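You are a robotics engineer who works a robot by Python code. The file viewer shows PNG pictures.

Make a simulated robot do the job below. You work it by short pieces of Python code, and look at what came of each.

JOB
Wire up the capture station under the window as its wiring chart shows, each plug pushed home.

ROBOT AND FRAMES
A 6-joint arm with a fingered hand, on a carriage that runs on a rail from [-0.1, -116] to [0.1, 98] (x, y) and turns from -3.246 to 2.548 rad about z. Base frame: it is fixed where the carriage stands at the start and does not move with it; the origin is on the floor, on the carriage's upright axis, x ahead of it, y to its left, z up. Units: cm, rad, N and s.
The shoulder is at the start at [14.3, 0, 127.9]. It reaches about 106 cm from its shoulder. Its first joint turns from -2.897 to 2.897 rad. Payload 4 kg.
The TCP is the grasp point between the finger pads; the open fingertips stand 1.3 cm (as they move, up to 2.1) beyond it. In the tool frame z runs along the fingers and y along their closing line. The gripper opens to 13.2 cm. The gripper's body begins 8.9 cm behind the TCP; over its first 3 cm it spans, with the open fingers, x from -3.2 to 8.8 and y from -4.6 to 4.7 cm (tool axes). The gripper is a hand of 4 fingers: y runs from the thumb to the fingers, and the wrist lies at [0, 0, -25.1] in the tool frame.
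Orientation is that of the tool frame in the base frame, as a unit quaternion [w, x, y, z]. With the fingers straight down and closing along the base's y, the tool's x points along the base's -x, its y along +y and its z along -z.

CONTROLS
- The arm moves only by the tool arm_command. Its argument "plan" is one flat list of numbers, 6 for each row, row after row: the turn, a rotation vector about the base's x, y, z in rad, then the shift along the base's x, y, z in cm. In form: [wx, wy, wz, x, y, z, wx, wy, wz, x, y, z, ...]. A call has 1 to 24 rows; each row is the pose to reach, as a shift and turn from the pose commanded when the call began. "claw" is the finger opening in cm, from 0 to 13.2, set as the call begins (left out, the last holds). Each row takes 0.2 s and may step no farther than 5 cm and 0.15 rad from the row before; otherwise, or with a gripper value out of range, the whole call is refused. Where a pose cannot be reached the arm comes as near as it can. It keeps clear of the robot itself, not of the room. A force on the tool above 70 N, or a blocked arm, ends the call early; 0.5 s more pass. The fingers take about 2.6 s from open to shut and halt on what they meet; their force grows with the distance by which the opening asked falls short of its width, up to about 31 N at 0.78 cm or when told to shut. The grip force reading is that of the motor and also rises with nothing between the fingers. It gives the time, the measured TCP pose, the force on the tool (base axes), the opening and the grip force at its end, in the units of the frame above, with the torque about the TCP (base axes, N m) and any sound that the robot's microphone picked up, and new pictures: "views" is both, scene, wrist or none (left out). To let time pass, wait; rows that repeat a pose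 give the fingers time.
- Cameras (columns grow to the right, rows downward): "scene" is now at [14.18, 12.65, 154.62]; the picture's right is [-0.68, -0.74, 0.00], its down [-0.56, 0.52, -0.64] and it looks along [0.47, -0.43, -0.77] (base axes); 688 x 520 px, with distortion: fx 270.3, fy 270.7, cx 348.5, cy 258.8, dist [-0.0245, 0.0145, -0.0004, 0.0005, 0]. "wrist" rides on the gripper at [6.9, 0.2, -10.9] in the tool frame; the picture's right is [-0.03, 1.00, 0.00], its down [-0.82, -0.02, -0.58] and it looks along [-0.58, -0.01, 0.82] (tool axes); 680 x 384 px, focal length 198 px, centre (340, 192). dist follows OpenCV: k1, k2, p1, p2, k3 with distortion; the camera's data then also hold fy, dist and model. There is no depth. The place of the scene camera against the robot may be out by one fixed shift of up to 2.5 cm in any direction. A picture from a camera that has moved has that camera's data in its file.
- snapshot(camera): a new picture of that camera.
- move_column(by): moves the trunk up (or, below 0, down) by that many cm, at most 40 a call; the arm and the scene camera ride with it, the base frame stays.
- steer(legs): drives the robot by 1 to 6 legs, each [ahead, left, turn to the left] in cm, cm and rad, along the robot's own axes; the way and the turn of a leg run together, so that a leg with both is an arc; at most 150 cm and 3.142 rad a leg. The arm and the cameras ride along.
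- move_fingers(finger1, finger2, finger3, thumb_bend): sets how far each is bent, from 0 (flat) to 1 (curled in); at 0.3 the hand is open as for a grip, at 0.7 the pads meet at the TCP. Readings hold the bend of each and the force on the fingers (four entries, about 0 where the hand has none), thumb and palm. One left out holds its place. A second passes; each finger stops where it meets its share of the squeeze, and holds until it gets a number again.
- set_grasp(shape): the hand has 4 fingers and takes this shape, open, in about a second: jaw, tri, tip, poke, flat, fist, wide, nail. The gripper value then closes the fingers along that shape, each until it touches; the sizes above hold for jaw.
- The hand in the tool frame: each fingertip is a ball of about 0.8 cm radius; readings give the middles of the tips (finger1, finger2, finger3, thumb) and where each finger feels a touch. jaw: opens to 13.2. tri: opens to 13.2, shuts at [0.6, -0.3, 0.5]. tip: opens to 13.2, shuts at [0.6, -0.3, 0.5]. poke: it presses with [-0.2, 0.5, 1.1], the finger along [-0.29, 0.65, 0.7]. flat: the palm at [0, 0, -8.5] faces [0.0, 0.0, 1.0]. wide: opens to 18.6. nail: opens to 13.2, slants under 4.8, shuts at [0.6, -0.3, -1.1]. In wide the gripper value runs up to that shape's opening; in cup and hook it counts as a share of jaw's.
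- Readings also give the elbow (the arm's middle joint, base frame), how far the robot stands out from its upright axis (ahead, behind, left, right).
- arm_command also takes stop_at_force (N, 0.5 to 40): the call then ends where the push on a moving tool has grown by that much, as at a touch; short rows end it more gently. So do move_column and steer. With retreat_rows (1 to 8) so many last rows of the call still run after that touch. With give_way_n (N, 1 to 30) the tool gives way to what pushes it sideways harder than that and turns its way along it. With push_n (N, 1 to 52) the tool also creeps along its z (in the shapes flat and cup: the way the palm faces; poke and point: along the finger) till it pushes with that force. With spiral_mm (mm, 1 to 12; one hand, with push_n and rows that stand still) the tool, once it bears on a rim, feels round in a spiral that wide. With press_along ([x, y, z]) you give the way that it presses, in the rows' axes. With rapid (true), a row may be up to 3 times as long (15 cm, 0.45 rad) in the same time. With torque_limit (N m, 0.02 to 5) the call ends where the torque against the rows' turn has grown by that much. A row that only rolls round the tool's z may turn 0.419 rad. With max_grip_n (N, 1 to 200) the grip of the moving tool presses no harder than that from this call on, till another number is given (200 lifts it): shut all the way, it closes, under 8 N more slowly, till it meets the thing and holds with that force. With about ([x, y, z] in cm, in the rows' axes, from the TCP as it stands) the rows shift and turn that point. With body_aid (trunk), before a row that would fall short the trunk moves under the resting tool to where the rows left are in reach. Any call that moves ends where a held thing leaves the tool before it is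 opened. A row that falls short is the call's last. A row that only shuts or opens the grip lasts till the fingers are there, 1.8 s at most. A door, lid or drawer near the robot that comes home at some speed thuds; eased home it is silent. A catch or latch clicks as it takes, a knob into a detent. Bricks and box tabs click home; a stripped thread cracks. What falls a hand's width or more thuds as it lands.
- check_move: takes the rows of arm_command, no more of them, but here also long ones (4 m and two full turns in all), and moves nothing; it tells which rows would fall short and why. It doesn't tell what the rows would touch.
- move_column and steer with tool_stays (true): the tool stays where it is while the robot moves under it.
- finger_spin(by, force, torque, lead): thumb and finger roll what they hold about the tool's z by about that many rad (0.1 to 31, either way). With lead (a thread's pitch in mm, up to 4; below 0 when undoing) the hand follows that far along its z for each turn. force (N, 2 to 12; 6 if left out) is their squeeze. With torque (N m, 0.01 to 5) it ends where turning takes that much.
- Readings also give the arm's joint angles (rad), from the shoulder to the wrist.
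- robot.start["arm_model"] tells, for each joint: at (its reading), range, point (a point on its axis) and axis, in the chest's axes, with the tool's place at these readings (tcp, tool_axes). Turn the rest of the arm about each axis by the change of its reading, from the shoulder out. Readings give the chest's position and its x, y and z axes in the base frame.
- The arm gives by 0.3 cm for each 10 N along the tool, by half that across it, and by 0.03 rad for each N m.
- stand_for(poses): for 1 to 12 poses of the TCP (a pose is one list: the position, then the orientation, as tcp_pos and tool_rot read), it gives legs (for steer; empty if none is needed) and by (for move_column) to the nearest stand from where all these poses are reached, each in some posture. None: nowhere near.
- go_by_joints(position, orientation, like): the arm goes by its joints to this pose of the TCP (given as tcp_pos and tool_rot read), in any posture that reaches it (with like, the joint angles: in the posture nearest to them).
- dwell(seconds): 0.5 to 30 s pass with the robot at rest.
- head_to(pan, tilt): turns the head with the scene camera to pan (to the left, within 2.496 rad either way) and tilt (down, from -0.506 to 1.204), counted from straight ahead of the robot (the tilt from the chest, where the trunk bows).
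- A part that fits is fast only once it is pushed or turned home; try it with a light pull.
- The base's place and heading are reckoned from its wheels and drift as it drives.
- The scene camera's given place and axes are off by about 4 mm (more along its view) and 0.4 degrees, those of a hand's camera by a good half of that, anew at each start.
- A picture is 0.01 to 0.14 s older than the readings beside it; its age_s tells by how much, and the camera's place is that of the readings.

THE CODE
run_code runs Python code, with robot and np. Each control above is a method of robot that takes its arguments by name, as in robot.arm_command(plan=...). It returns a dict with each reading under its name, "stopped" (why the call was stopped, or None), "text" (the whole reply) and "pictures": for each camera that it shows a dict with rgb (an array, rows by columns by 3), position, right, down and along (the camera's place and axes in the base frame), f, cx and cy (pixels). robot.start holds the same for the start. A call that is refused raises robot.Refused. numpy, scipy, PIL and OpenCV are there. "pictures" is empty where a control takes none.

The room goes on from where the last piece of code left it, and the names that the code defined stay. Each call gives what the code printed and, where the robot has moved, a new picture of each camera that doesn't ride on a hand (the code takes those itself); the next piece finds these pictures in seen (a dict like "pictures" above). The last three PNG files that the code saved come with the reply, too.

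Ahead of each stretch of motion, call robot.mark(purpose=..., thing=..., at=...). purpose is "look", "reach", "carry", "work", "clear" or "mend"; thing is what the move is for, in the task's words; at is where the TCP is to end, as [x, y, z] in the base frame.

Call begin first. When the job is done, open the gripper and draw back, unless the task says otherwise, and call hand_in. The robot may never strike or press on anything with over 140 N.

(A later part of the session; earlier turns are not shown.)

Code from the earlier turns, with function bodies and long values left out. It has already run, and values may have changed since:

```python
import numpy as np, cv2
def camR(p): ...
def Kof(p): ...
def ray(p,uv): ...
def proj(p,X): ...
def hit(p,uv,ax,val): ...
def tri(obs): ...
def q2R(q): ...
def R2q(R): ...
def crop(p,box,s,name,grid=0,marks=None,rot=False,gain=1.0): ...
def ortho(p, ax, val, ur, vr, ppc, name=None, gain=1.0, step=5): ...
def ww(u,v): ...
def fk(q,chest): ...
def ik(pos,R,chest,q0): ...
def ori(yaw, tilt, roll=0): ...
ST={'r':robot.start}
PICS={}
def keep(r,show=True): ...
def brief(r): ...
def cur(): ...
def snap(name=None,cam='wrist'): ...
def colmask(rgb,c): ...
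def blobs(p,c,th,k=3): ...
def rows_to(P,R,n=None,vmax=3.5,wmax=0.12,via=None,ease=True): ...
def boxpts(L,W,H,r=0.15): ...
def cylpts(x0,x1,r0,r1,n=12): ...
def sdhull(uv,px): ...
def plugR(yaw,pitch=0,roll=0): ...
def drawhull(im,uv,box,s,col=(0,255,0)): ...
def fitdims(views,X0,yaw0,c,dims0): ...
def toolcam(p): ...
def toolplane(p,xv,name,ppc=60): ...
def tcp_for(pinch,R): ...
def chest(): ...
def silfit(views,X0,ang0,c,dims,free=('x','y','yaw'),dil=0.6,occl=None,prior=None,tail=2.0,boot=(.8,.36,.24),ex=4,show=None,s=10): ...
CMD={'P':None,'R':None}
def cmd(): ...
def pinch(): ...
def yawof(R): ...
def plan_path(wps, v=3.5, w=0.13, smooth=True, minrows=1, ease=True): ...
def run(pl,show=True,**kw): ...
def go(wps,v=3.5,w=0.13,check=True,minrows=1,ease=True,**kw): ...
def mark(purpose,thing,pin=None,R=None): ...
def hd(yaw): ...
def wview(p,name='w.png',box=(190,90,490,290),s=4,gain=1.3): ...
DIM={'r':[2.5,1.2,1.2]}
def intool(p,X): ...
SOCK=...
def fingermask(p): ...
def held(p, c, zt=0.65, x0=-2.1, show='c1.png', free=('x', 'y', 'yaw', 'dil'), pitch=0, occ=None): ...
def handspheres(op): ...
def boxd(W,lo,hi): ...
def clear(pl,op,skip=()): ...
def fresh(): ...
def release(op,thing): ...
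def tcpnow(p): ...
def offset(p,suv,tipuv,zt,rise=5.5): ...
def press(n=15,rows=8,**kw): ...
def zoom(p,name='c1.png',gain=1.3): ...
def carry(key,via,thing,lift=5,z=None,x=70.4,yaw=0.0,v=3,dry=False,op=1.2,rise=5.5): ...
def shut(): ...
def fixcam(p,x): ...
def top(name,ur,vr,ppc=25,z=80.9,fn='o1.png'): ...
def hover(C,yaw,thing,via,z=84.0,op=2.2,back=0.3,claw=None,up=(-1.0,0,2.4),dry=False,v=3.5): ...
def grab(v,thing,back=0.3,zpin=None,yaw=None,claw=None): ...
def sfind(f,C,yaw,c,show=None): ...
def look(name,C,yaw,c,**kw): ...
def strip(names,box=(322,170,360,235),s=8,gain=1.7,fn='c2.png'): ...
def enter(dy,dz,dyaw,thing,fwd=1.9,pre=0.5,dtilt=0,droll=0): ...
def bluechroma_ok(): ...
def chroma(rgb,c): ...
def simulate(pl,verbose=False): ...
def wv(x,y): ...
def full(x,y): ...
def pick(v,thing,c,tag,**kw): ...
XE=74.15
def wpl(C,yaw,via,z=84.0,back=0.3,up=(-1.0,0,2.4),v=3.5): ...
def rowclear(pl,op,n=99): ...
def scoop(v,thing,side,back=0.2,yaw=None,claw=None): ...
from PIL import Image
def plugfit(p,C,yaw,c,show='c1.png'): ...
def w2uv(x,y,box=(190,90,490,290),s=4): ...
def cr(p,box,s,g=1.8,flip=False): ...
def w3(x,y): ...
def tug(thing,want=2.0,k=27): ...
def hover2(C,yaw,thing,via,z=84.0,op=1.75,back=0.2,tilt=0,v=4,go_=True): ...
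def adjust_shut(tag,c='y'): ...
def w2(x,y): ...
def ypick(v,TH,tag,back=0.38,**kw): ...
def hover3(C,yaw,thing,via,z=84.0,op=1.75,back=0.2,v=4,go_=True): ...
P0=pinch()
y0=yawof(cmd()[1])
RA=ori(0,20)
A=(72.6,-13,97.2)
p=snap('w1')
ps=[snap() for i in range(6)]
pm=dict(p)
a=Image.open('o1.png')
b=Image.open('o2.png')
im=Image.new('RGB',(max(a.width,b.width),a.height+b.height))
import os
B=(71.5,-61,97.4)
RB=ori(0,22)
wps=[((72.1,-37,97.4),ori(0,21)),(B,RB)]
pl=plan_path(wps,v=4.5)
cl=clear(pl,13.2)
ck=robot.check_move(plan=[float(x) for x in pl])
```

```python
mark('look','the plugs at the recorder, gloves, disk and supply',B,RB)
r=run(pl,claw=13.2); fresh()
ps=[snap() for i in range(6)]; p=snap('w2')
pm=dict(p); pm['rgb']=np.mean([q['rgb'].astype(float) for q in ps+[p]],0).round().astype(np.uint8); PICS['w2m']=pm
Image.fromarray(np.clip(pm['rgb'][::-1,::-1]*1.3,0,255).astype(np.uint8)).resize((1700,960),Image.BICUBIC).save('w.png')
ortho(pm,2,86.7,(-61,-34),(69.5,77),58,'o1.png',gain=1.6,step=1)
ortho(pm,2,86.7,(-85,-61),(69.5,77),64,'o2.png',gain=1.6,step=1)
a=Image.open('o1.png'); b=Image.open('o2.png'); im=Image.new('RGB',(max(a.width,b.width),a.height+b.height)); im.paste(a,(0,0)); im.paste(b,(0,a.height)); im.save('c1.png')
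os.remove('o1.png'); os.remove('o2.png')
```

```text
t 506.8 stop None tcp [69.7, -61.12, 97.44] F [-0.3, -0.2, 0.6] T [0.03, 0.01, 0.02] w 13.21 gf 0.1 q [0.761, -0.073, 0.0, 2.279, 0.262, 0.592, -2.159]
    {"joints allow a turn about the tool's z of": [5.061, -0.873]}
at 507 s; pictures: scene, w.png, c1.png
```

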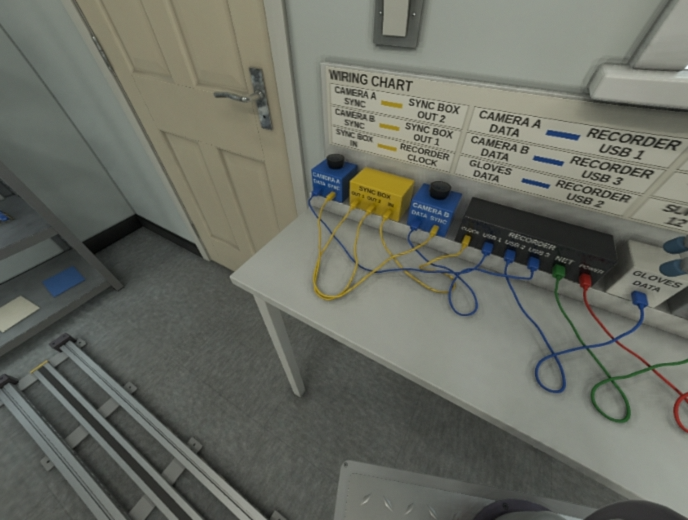

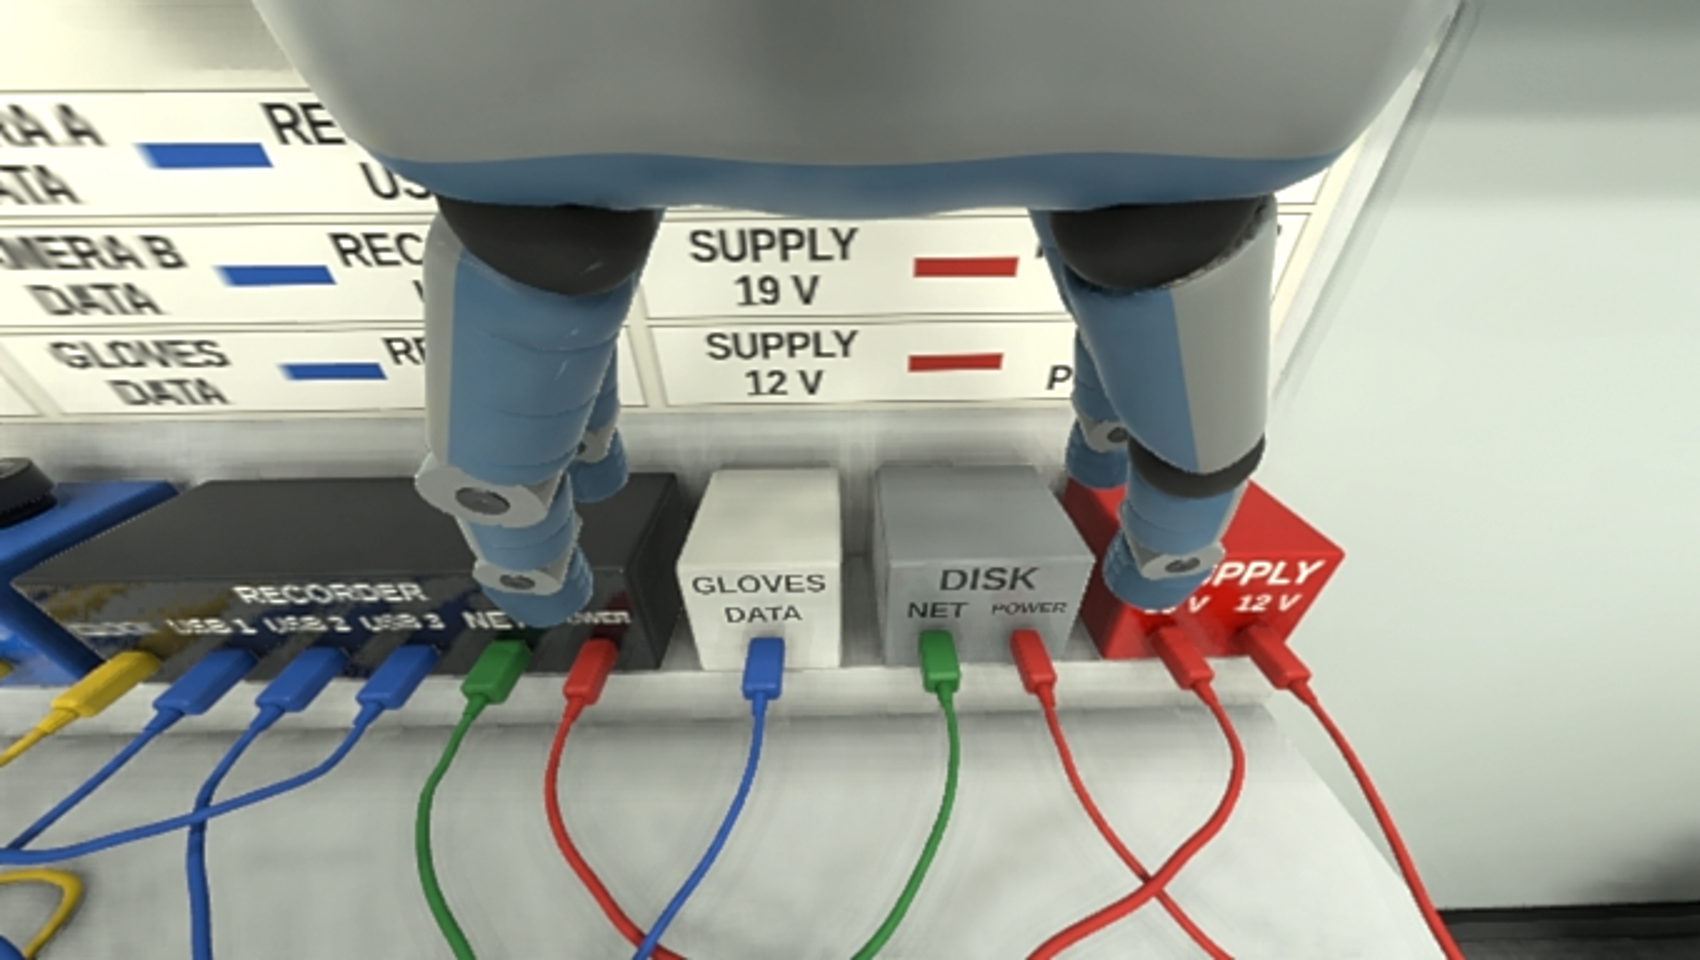

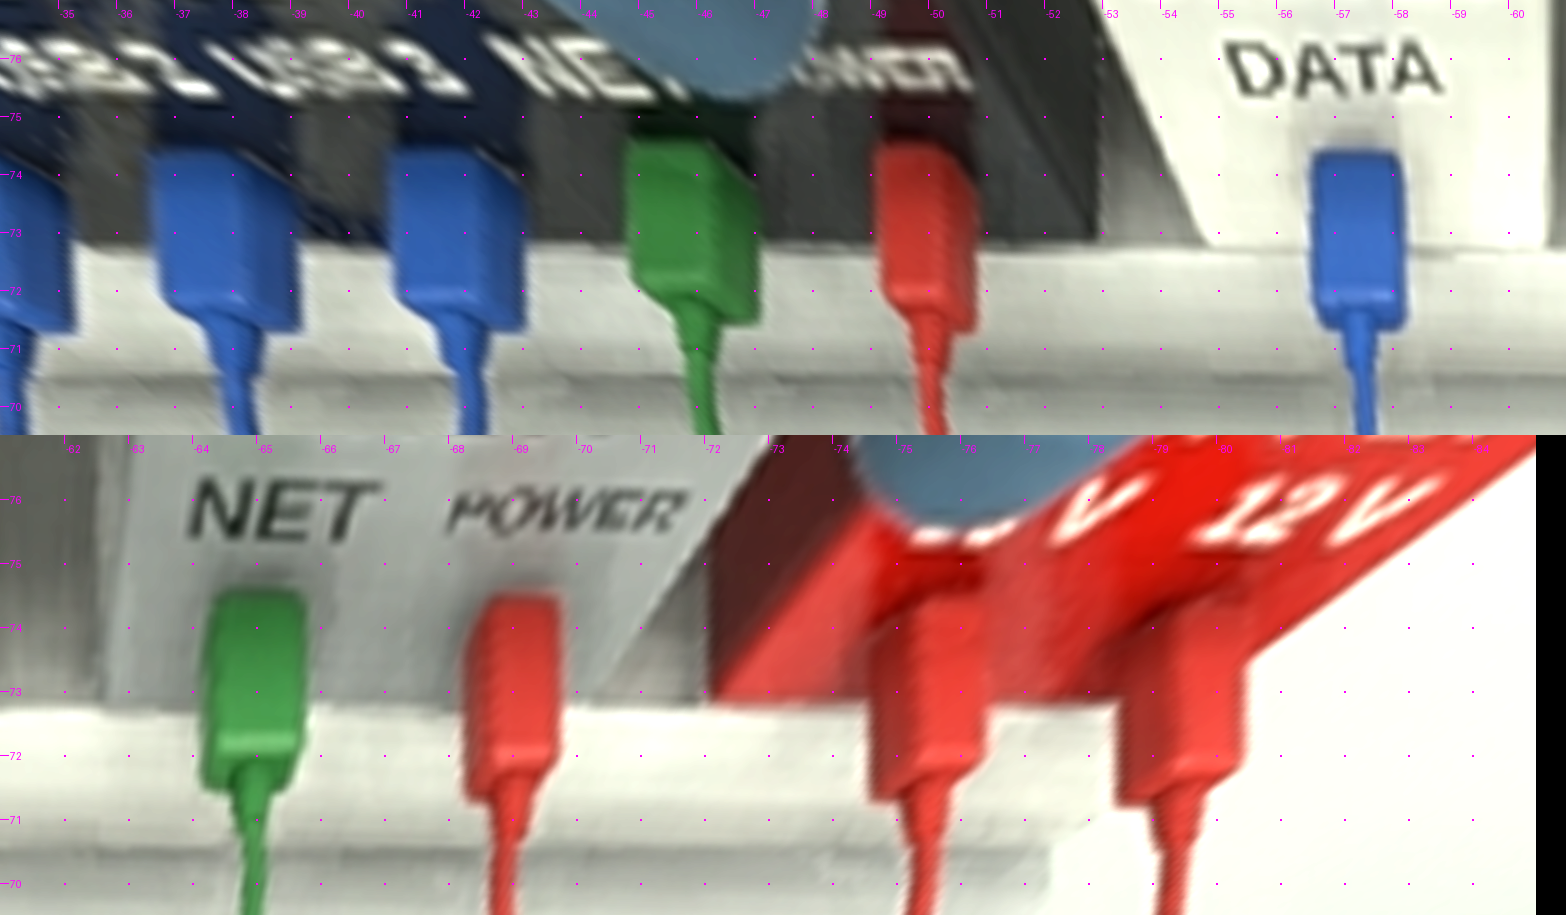

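```python
from scipy.ndimage import map_coordinates
def projp(p,X):
    d=np.asarray(X,float)-p['position']; z=d@p['along']
    return np.stack([p['cx']+p['f']*(d@p['right'])/z, p['cy']+p['f']*(d@p['down'])/z],-1)
for k in ('position','right','down','along'): pm[k]=np.array(pm[k],float)
def prof(p,y0,y1,xs,z,ch):
    ys=np.linspace(y0,y1,9); X=np.stack(np.broadcast_arrays(xs[:,None],ys[None,:],z),-1); uv=projp(p,X)
    return map_coordinates(p['rgb'][...,ch].astype(float),[uv[...,1]-0.5,uv[...,0]-0.5],order=1).mean(1)
def edge(p,y0,y1,x0,x1,ch=1,z=86.7):
    xs=np.linspace(x0,x1,200); v=prof(p,y0,y1,xs,z,ch); a,b=v[:25].mean(),v[-25:].mean()
    return x0+(x1-x0)*np.mean((v-b)/(a-b))
for n,(y0,y1) in {'rpow':(-50.45,-50.6),'dpow':(-68.35,-68.5),'19V':(-74.7,-74.95),'12V':(-78.55,-78.85)}.items():
    print(n,round(edge(pm,y0,y1,70.85,71.7),3))
for y0,y1 in [(-48,-48.7),(-51.2,-52.2),(-66.2,-67.8),(-72.9,-74.2),(-76.8,-78)]:
    print('face foot',y0,round(edge(pm,y0,y1,72.3,73.2),3))
print([k for k in PICS if PICS[k]['rgb'].shape[0]==384 and PICS[k]['position'][1]<-72 and PICS[k]['position'][0]>58])
ortho(pm,2,86.7,(-82,-67),(70,77),100,'o1.png',gain=1.15,step=1)
```

```text
rpow 71.315
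dpow 71.332
19V 71.345
12V 71.241
face foot -48 72.76
face foot -51.2 72.785
face foot -66.2 72.742
face foot -72.9 72.806
face foot -76.8 72.818
['d3', 'd4', 'd5', 'd6', 'f5', 'f6', 'f7', 'f8']
at 507 s; pictures: o1.png
```

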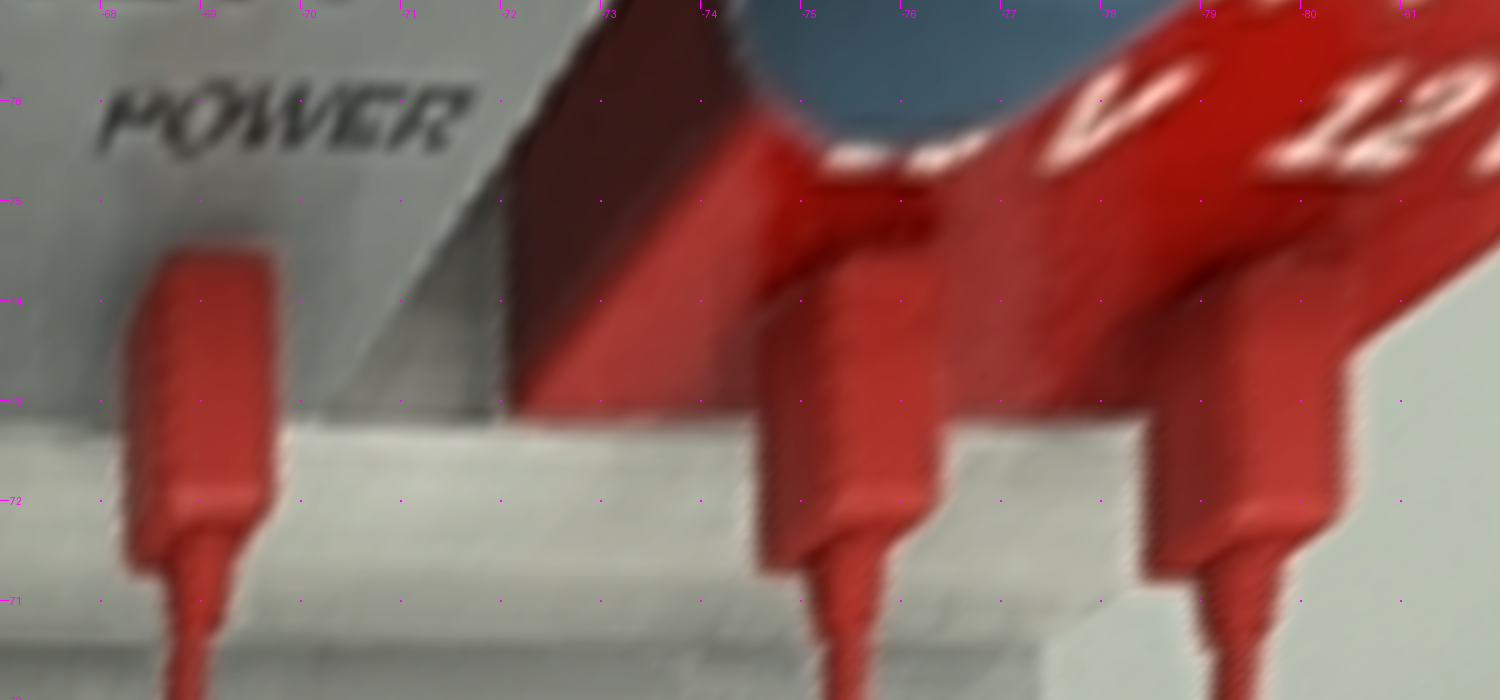

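```python
ks=['d4','d5','d6','f6','f7','f8']
for k in ks: print(k,np.round(PICS[k]['position'],2))
ims=[cr(PICS[k],(315,170,365,245),9,1.5) for k in ks]
im=Image.new('RGB',(450*3,675*2))
for i,a in enumerate(ims): im.paste(a,(450*(i%3),675*(i//3)))
im.save('c1.png')
```

```text
d4 [ 63.37 -80.35  98.1 ]
d5 [ 64.2  -80.23  98.1 ]
d6 [ 63.86 -80.38  97.85]
f6 [ 63.06 -75.94  97.84]
f7 [ 63.99 -76.05  97.93]
f8 [ 63.87 -76.08  97.97]
at 507 s; pictures: c1.png
```

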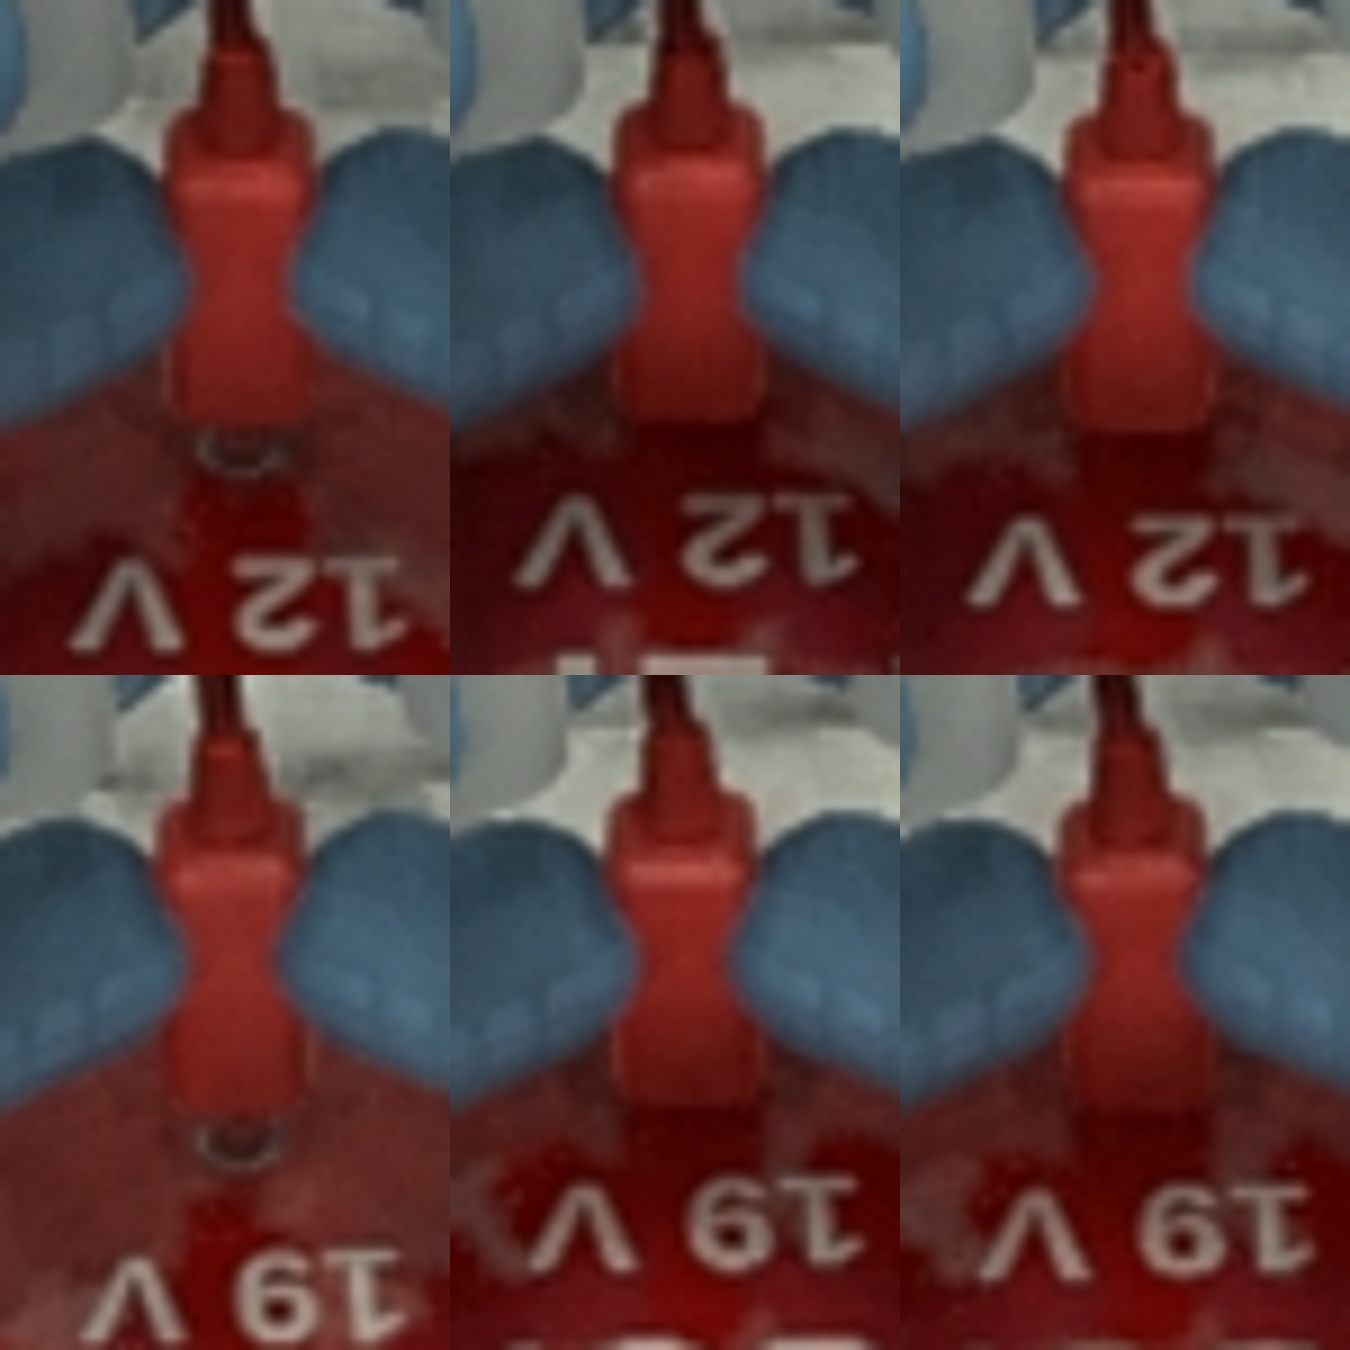

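```python
TH='red plug in SUPPLY 12 V'; SOCK['12V']=-80.2; SOCK['19V']=-76.15
R0=ori(0,0); H=(71.6,-80.2,89.6)
wps=[((70.8,-72,96.6),ori(0,11)),((70.8,-79.6,94.0),ori(0,1.5)),(H,R0)]
pl=plan_path(wps,v=2.2); print(len(pl)//6,clear(pl,1.9),clear(pl,6),simulate(pl))
print(robot.check_move(plan=[float(x) for x in pl])['text'][:300])
print(np.array(pl).reshape(-1,6).round(2))
```

```text
12 {'sill': 0.73} {'sill': 0.73} step 0.05 margin 0.31 minj6 0.62 q [ 1.03  0.38  0.    1.85  0.    0.91 -2.23]
every row is in reach
fingertips at the last pose, as now bent (base frame): [[67.9, -72.6, 89.5], [71.5, -72.6, 89.4], [71.5, -87.4, 89.5], [67.9, -87.4, 89.5]]
[[  0.     0.02   0.    -0.08  -1.03  -0.06]
 [  0.     0.06   0.    -0.23  -3.09  -0.17]
 [  0.     0.09   0.    -0.38  -5.15  -0.3 ]
 [  0.     0.13   0.    -0.52  -7.21  -0.44]
 [  0.     0.17   0.    -0.64  -9.26  -0.65]
 [  0.     0.21   0.    -0.72 -11.3   -0.96]
 [  0.     0.25   0.    -0.77 -13.31  -1.38]
 [  0.     0.29   0.    -0.76 -15.28  -1.95]
 [  0.     0.33   0.    -0.68 -17.12  -2.82]
 [  0.     0.36   0.    -0.46 -18.46  -4.29]
 [  0.     0.38   0.    -0.1  -18.91  -6.25]
 [  0.     0.39   0.     0.09 -19.05  -7.25]]
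at 507 s; pictures: scene
```

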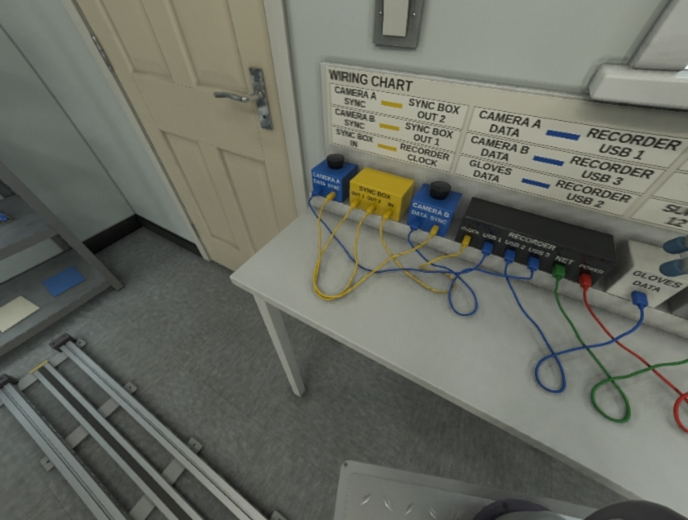

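```python
print([clear(pl[6*i:6*i+6],1.9) for i in range(len(pl)//6)])
for E,t in [((72.45,-80.2,86.3),0),((72.8,-80.2,86.3),0),((72.45,-80.2,88),0),((72.45,-80.2,86.3),3),((71.6,-80.2,89.6),3)]:
    q=plan_path([(E,ori(0,t))],v=4); print(E,t,clear(q[-6:],1.9))
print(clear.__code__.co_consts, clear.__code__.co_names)
```

```text
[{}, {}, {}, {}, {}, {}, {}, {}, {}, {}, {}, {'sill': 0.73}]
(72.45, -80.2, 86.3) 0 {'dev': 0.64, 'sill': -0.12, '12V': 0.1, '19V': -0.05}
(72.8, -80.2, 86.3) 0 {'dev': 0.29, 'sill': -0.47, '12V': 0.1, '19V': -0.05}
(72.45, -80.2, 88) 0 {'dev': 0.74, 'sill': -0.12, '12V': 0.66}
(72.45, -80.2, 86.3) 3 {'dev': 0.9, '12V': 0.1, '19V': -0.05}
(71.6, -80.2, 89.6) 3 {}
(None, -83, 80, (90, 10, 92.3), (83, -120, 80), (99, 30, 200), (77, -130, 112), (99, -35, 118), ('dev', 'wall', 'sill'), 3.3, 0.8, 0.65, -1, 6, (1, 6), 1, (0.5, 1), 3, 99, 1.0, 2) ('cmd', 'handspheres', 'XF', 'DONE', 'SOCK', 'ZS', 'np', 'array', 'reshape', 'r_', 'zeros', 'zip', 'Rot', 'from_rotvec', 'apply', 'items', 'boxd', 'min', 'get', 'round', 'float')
at 507 s; pictures: none, as the robot has not moved
```

```python
R0=ori(0,3); H=(71.9,-80.2,89.2)
wps=[((70.9,-72,96.6),ori(0,13)),((71.0,-79.6,94.0),ori(0,4.5)),(H,R0)]
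pl=plan_path(wps,v=2.2); cl=clear(pl,4); print(len(pl)//6,cl,simulate(pl),DIM['r'])
assert min(cl.values(),default=1)>0.3
mark('mend',TH,(72.45,-80.2,86.35),R0)
r=run(pl,claw=1.8); fresh(); p=snap('w3'); zoom(p,'c1.png',1.6); wview(p); print(pinch(),r['fingertips'])
```

```text
12 {} step 0.05 margin 0.30 minj6 0.61 q [ 1.04  0.37  0.    1.88  0.04  0.85 -2.28] [2.5, 1.2, 1.2]
t 509.7 stop None tcp [69.96, -80.02, 89.35] F [-0.4, -0.2, 0.7] T [0.0, -0.02, 0.01] w 1.72 gf 0.0 q [1.045, 0.37, 0.0, 1.89, 0.047, 0.846, -2.279]
    {"joints allow a turn about the tool's z of": [5.236, -0.698]}
[ 71.84479523 -79.97541605  88.81542425] [[1.76, 1.6, 0.56], [-1.77, 1.61, 0.46], [-1.78, -1.69, 0.48], [1.85, -1.7, 0.48]]
at 510 s; pictures: scene, c1.png, w.png
```

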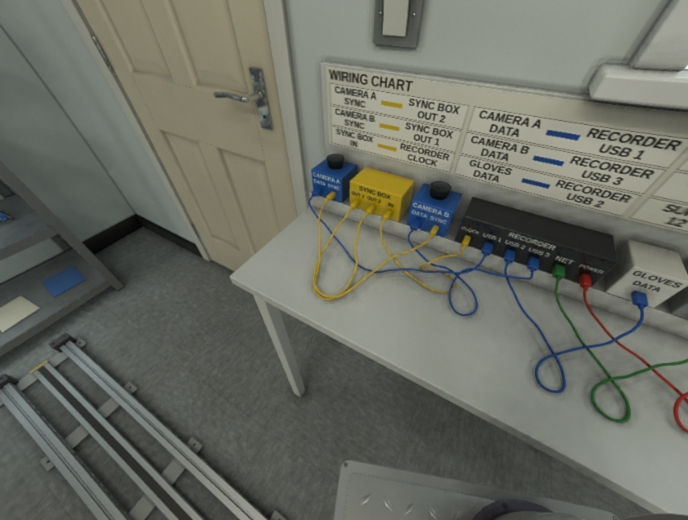

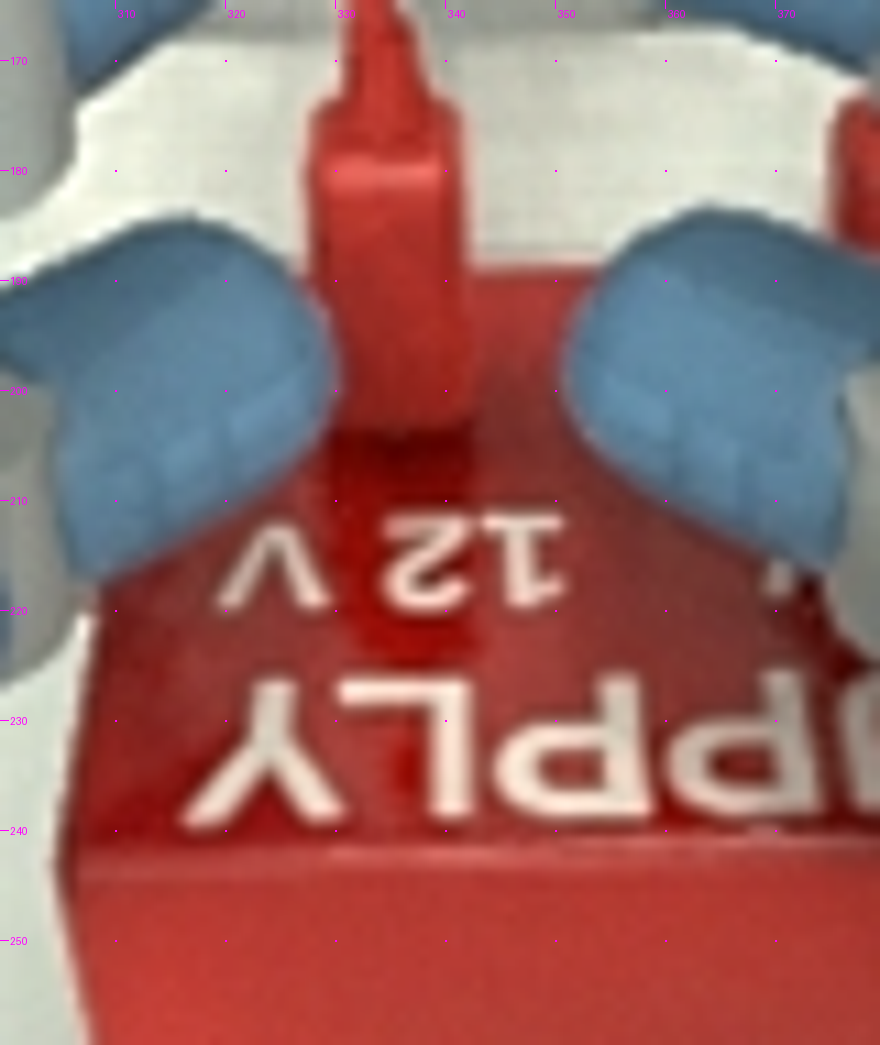

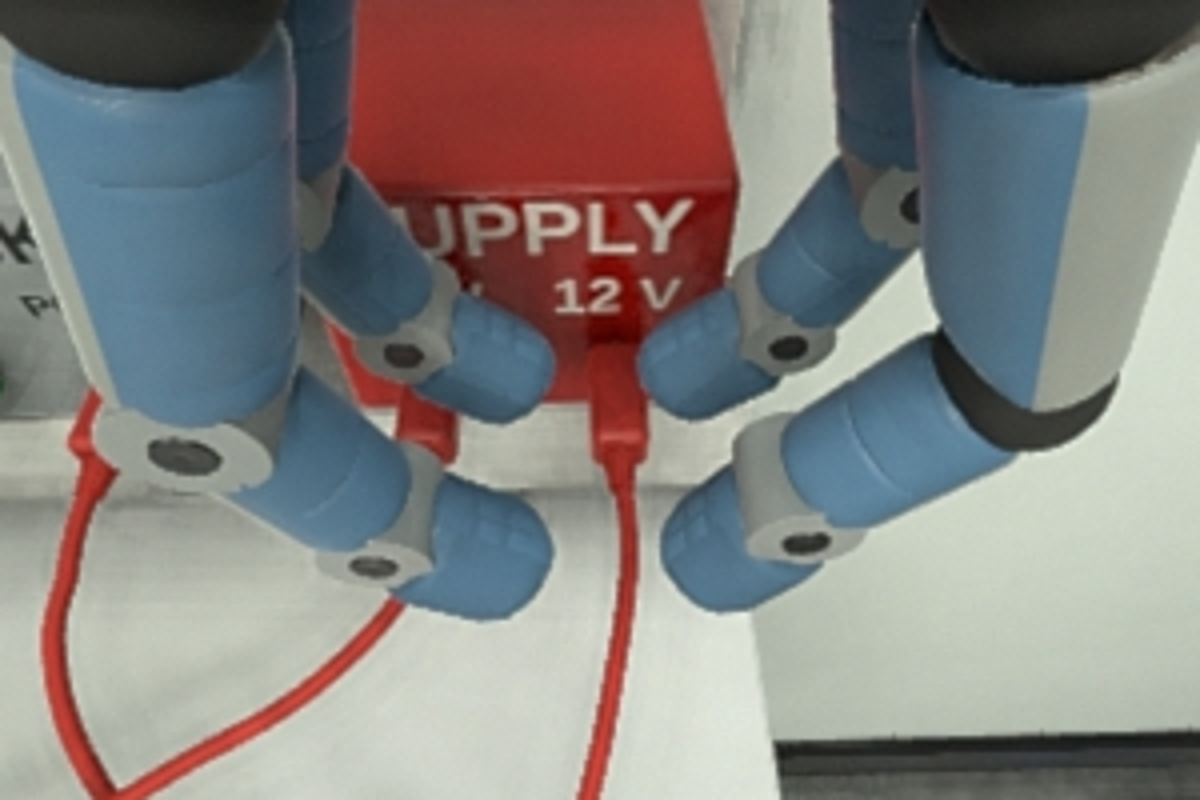

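```python
a=hit(p,(334.5,180),2,86.8); b=hit(p,(335.6,203),2,86.8); print(a,b)
cam=np.array(p['position']); d=np.array(p['along'])+np.array(p['right'])*(340.5-340)/198+np.array(p['down'])*(197-192)/198
mid=cam+14.4*d; print('finger middle',mid,'pinch',pinch(),yawof(cmd()[1]))
print('19V',hit(p,(375,180),2,86.3))
q=PICS['v30']; print('reference (A SYNC, seated): rear edge',hit(q,(341.5,193),2,86.8),'pinch x 72.46')
```

```text
[ 71.61610388 -80.40159003  86.8       ] [ 74.06294974 -80.40965289  86.8       ]
finger middle [ 71.75878545 -79.93919636  88.77913818] pinch [ 71.84479523 -79.97541605  88.81542425] 0.10915357721539301
19V [ 72.06009283 -77.05774598  86.3       ]
reference (A SYNC, seated): rear edge [71.61719057  4.00575074 86.8       ] pinch x 72.46
at 510 s; pictures: none, as the robot has not moved
```

```python
SOCK['12V']=-80.42; SOCK['19V']=-76.4
R0=cmd()[1]
pl=plan_path([((72.3,-80.44,88.35),R0),((72.48,-80.44,87.6),R0),((72.5,-80.44,86.45),R0)],v=0.35,smooth=False,ease=False)
r=run(pl,claw=2.1,stop_at_force=2.5); fresh(); p=snap('w4'); zoom(p,'c1.png',1.6); print(pinch(),r['fingertips'],r.get('touch'),r['finger forces'])
```

```text
t 511.8 stop None tcp [70.65, -80.4, 87.12] F [0.1, -0.2, 0.1] T [-0.03, 0.0, -0.01] w 2.03 gf 0.0 q [1.045, 0.417, 0.0, 1.885, 0.049, 0.803, -2.283]
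    {"joints allow a turn about the tool's z of": [5.236, -0.698]}
[ 72.5298034  -80.38727577  86.53557801] [[1.78, 1.87, 0.58], [-1.89, 1.81, 0.45], [-1.82, -1.82, 0.47], [1.81, -1.84, 0.48]] None [0.0, 0.0, 0.1, 0.0, 0.1, 0.0]
at 512 s; pictures: scene, c1.png
```

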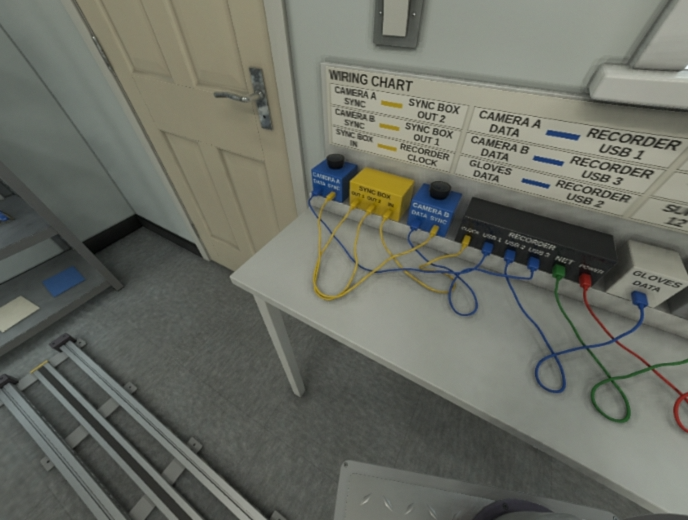

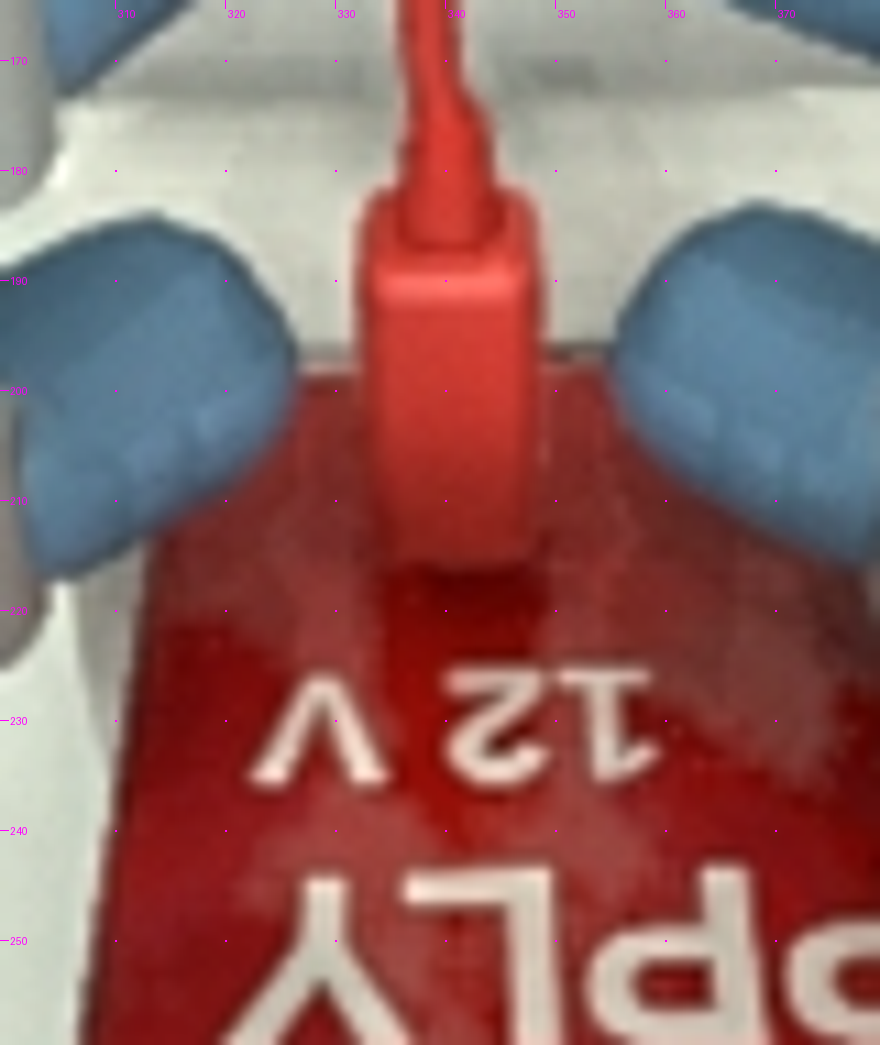

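```python
r=run([0,0,0,0.02,0,-0.28],stop_at_force=2.5,show=False); print(r['tcp_pos'],r['ft_force'],r['stopped'])
r=run([0,0,0,0,0,0]*3,claw=0,show=False)
if min(r['finger forces'][1:3])<10: r=run([0,0,0,0,0,0]*2,claw=0,show=False)
fresh(); print(r['tcp_pos'],r['ft_force'],r['finger forces'],r.get('touch'))
p=snap('w5'); zoom(p,'c2.png',1.6)
if min(r['finger forces'][1:3])>15 and np.linalg.norm(r['ft_force'])<9:
    mark('work',TH,pinch()+[0.15,0,0],cmd()[1])
    r=press(n=16,rows=12); fresh(); p=snap('w6'); zoom(p,'c1.png',1.6)
```

```text
[70.62, -80.31, 86.85] [0.0, 0.6, -0.1] None
[70.62, -80.32, 86.81] [0.1, 0.4, 0.0] [0.0, 28.5, 28.6, 0.0, 0.0, 0.1] [None, [-1.82, 0.63, 0.52], [-1.95, -0.71, 0.43], None]
press: tcp [70.93, -80.37, 86.74] F [-15.2, -1.8, 2.0] stop None heard None [0.0, 28.4, 30.0, 0.0, 0.0, 0.0]
at 517 s; pictures: scene, c2.png, c1.png
```

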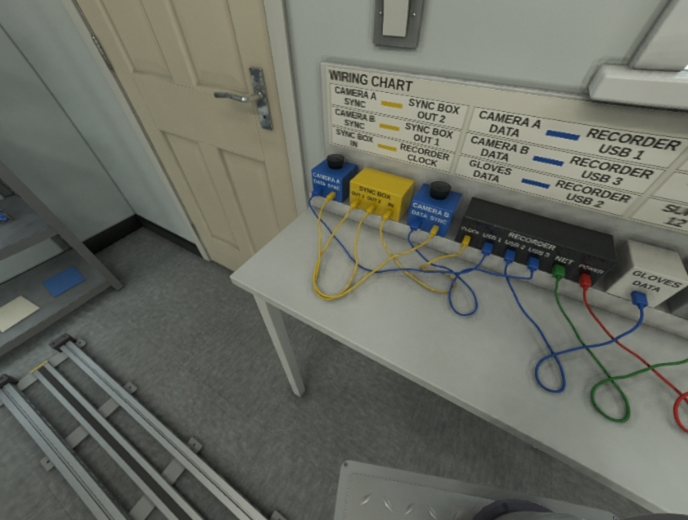

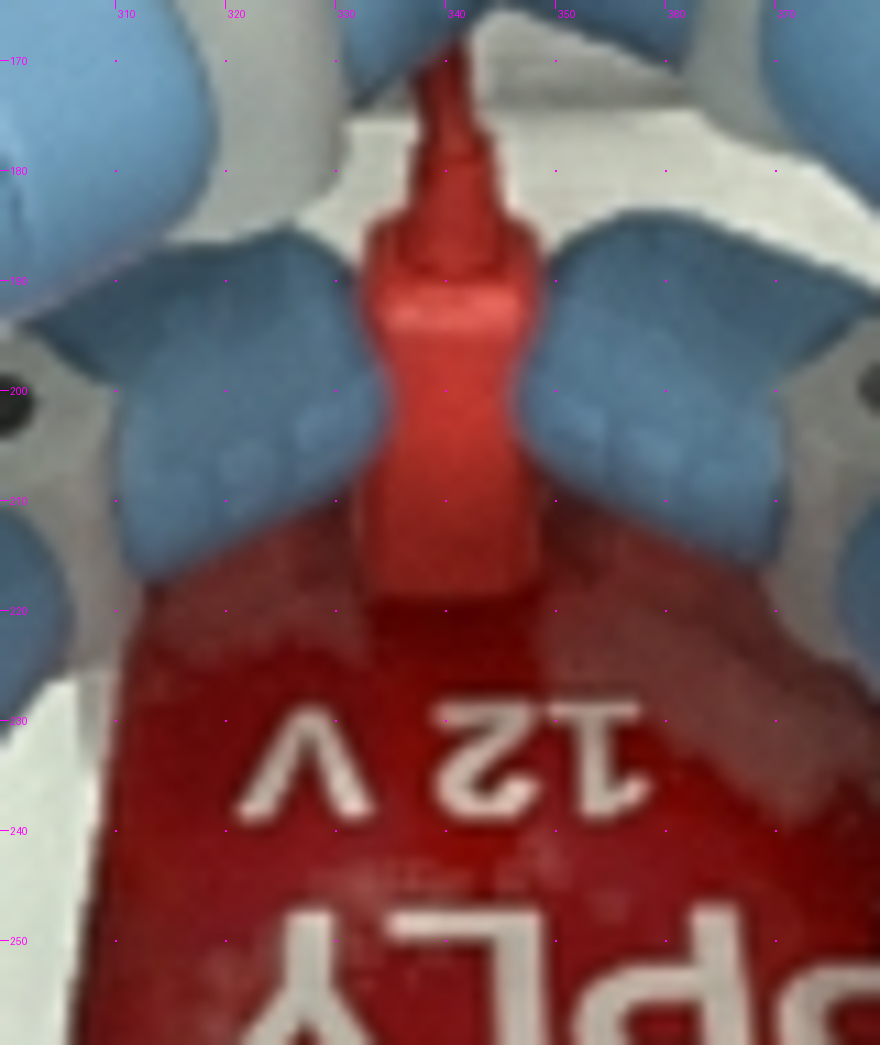

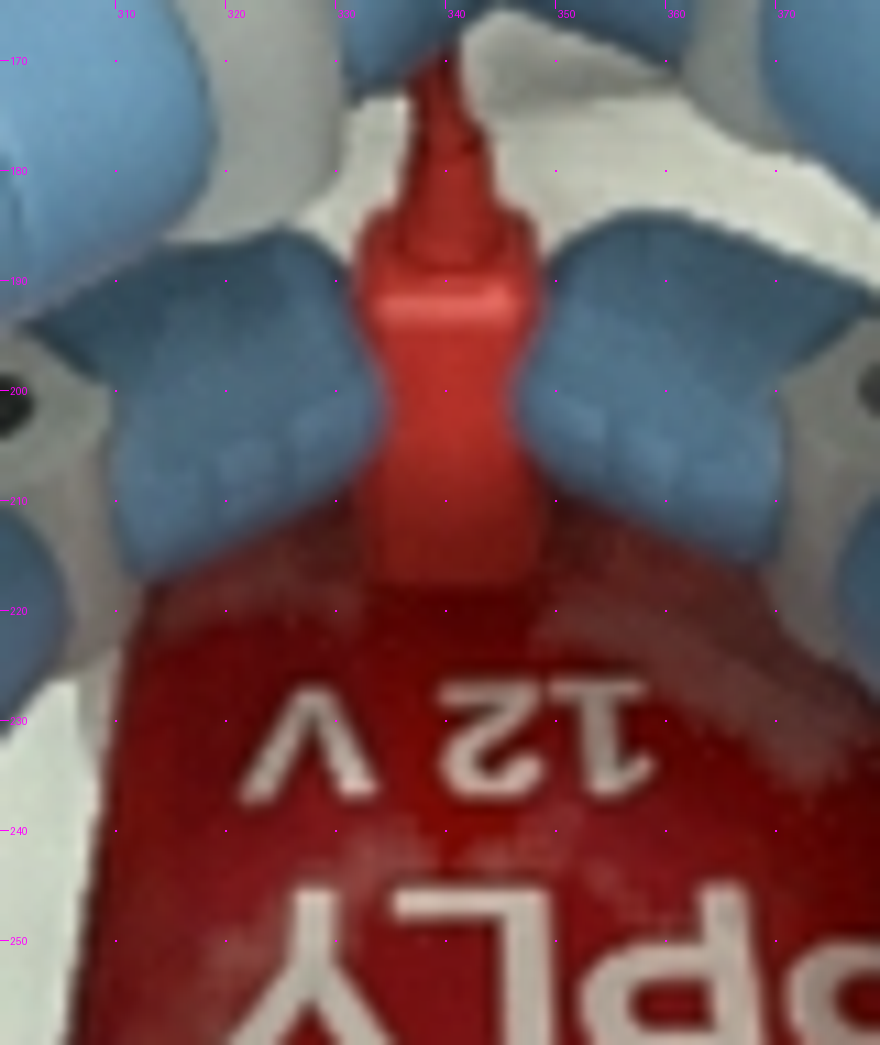

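```python
def rowedge(q,u0,u1,v0,v1,ch,rising):
    v=q['rgb'][:,u0:u1+1,ch].astype(float).mean(1); g=np.diff(v)*(1 if rising else -1)
    i=v0+int(np.argmax(g[v0:v1])); w=np.clip(g[i-1:i+2],0,None); return float((w*np.arange(i-1,i+2)).sum()/w.sum()+1)
def avg(n=6):
    ps=[snap() for i in range(n)]; q=dict(ps[0]); q['rgb']=np.mean([a['rgb'].astype(float) for a in ps],0).round().astype(np.uint8); return q
PICS['w6m']=avg()
for k,u0 in [('d5',343),('d6',343),('f7',350),('f8',350),('w4',343),('w5',342),('w6',342),('w6m',342)]:
    q=PICS[k]; e=rowedge(q,337,344,212,221,1,False); t=rowedge(q,u0,u0+12 if u0<350 else u0+7,int(e)+5,int(e)+11,1,True)
    a=hit(q,(340,e),0,XE); b=hit(q,(340,t),0,XE); print(k,round(e,2),round(t,2),'gap px',round(t-e,2),'cm on face',round(b[2]-a[2],3))
```

```text
d5 216.74 224.75 gap px 8.01 cm on face 0.846
d6 218.06 227.41 gap px 9.35 cm on face 0.974
f7 217.88 225.66 gap px 7.77 cm on face 0.817
f8 218.5 226.64 gap px 8.14 cm on face 0.852
w4 216.54 225.64 gap px 9.1 cm on face 0.93
w5 219.34 228.67 gap px 9.33 cm on face 0.931
w6 218.33 226.73 gap px 8.4 cm on face 0.838
w6m 218.39 226.72 gap px 8.33 cm on face 0.832
at 517 s; pictures: none, as the robot has not moved
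```

```python
F=np.array(ST['r']['ft_force']); d=np.array([F[0]/42,F[1]/60,F[2]/60])
mark('work',TH+', ease off')
r=keep(robot.arm_command(plan=[float(x) for a in(.4,.8,1,1,1) for x in np.r_[0,0,0,d*a]]),False); CMD['P']=None
f=r['mean force'][0]; print(r['tcp_pos'],r['mean force'])
if f<-3:
    r=keep(robot.arm_command(plan=[0,0,0,float(f/42),0,0]*3),False); print(r['tcp_pos'],r.get('mean force'))
r=release(1.7,TH); fresh(); q=avg(); PICS['w7']=q; zoom(q,'c1.png',1.6)
e=rowedge(q,337,344,212,224,1,False); t=rowedge(q,342,354,int(e)+5,int(e)+11,1,True)
print(e,t,round(hit(q,(340,t),0,XE)[2]-hit(q,(340,e),0,XE)[2],3),pinch())
```

```text
[70.88, -80.38, 86.74] [-7.54, -1.32, 0.56]
[70.82, -80.39, 86.92] [-1.91, -0.76, 0.03]
released 1.71 [-0.6, 0.8, -0.4] None
218.12244897959184 226.65618448637318 0.857 [ 72.66138397 -80.38227535  86.46173232]
at 520 s; pictures: scene, c1.png
```

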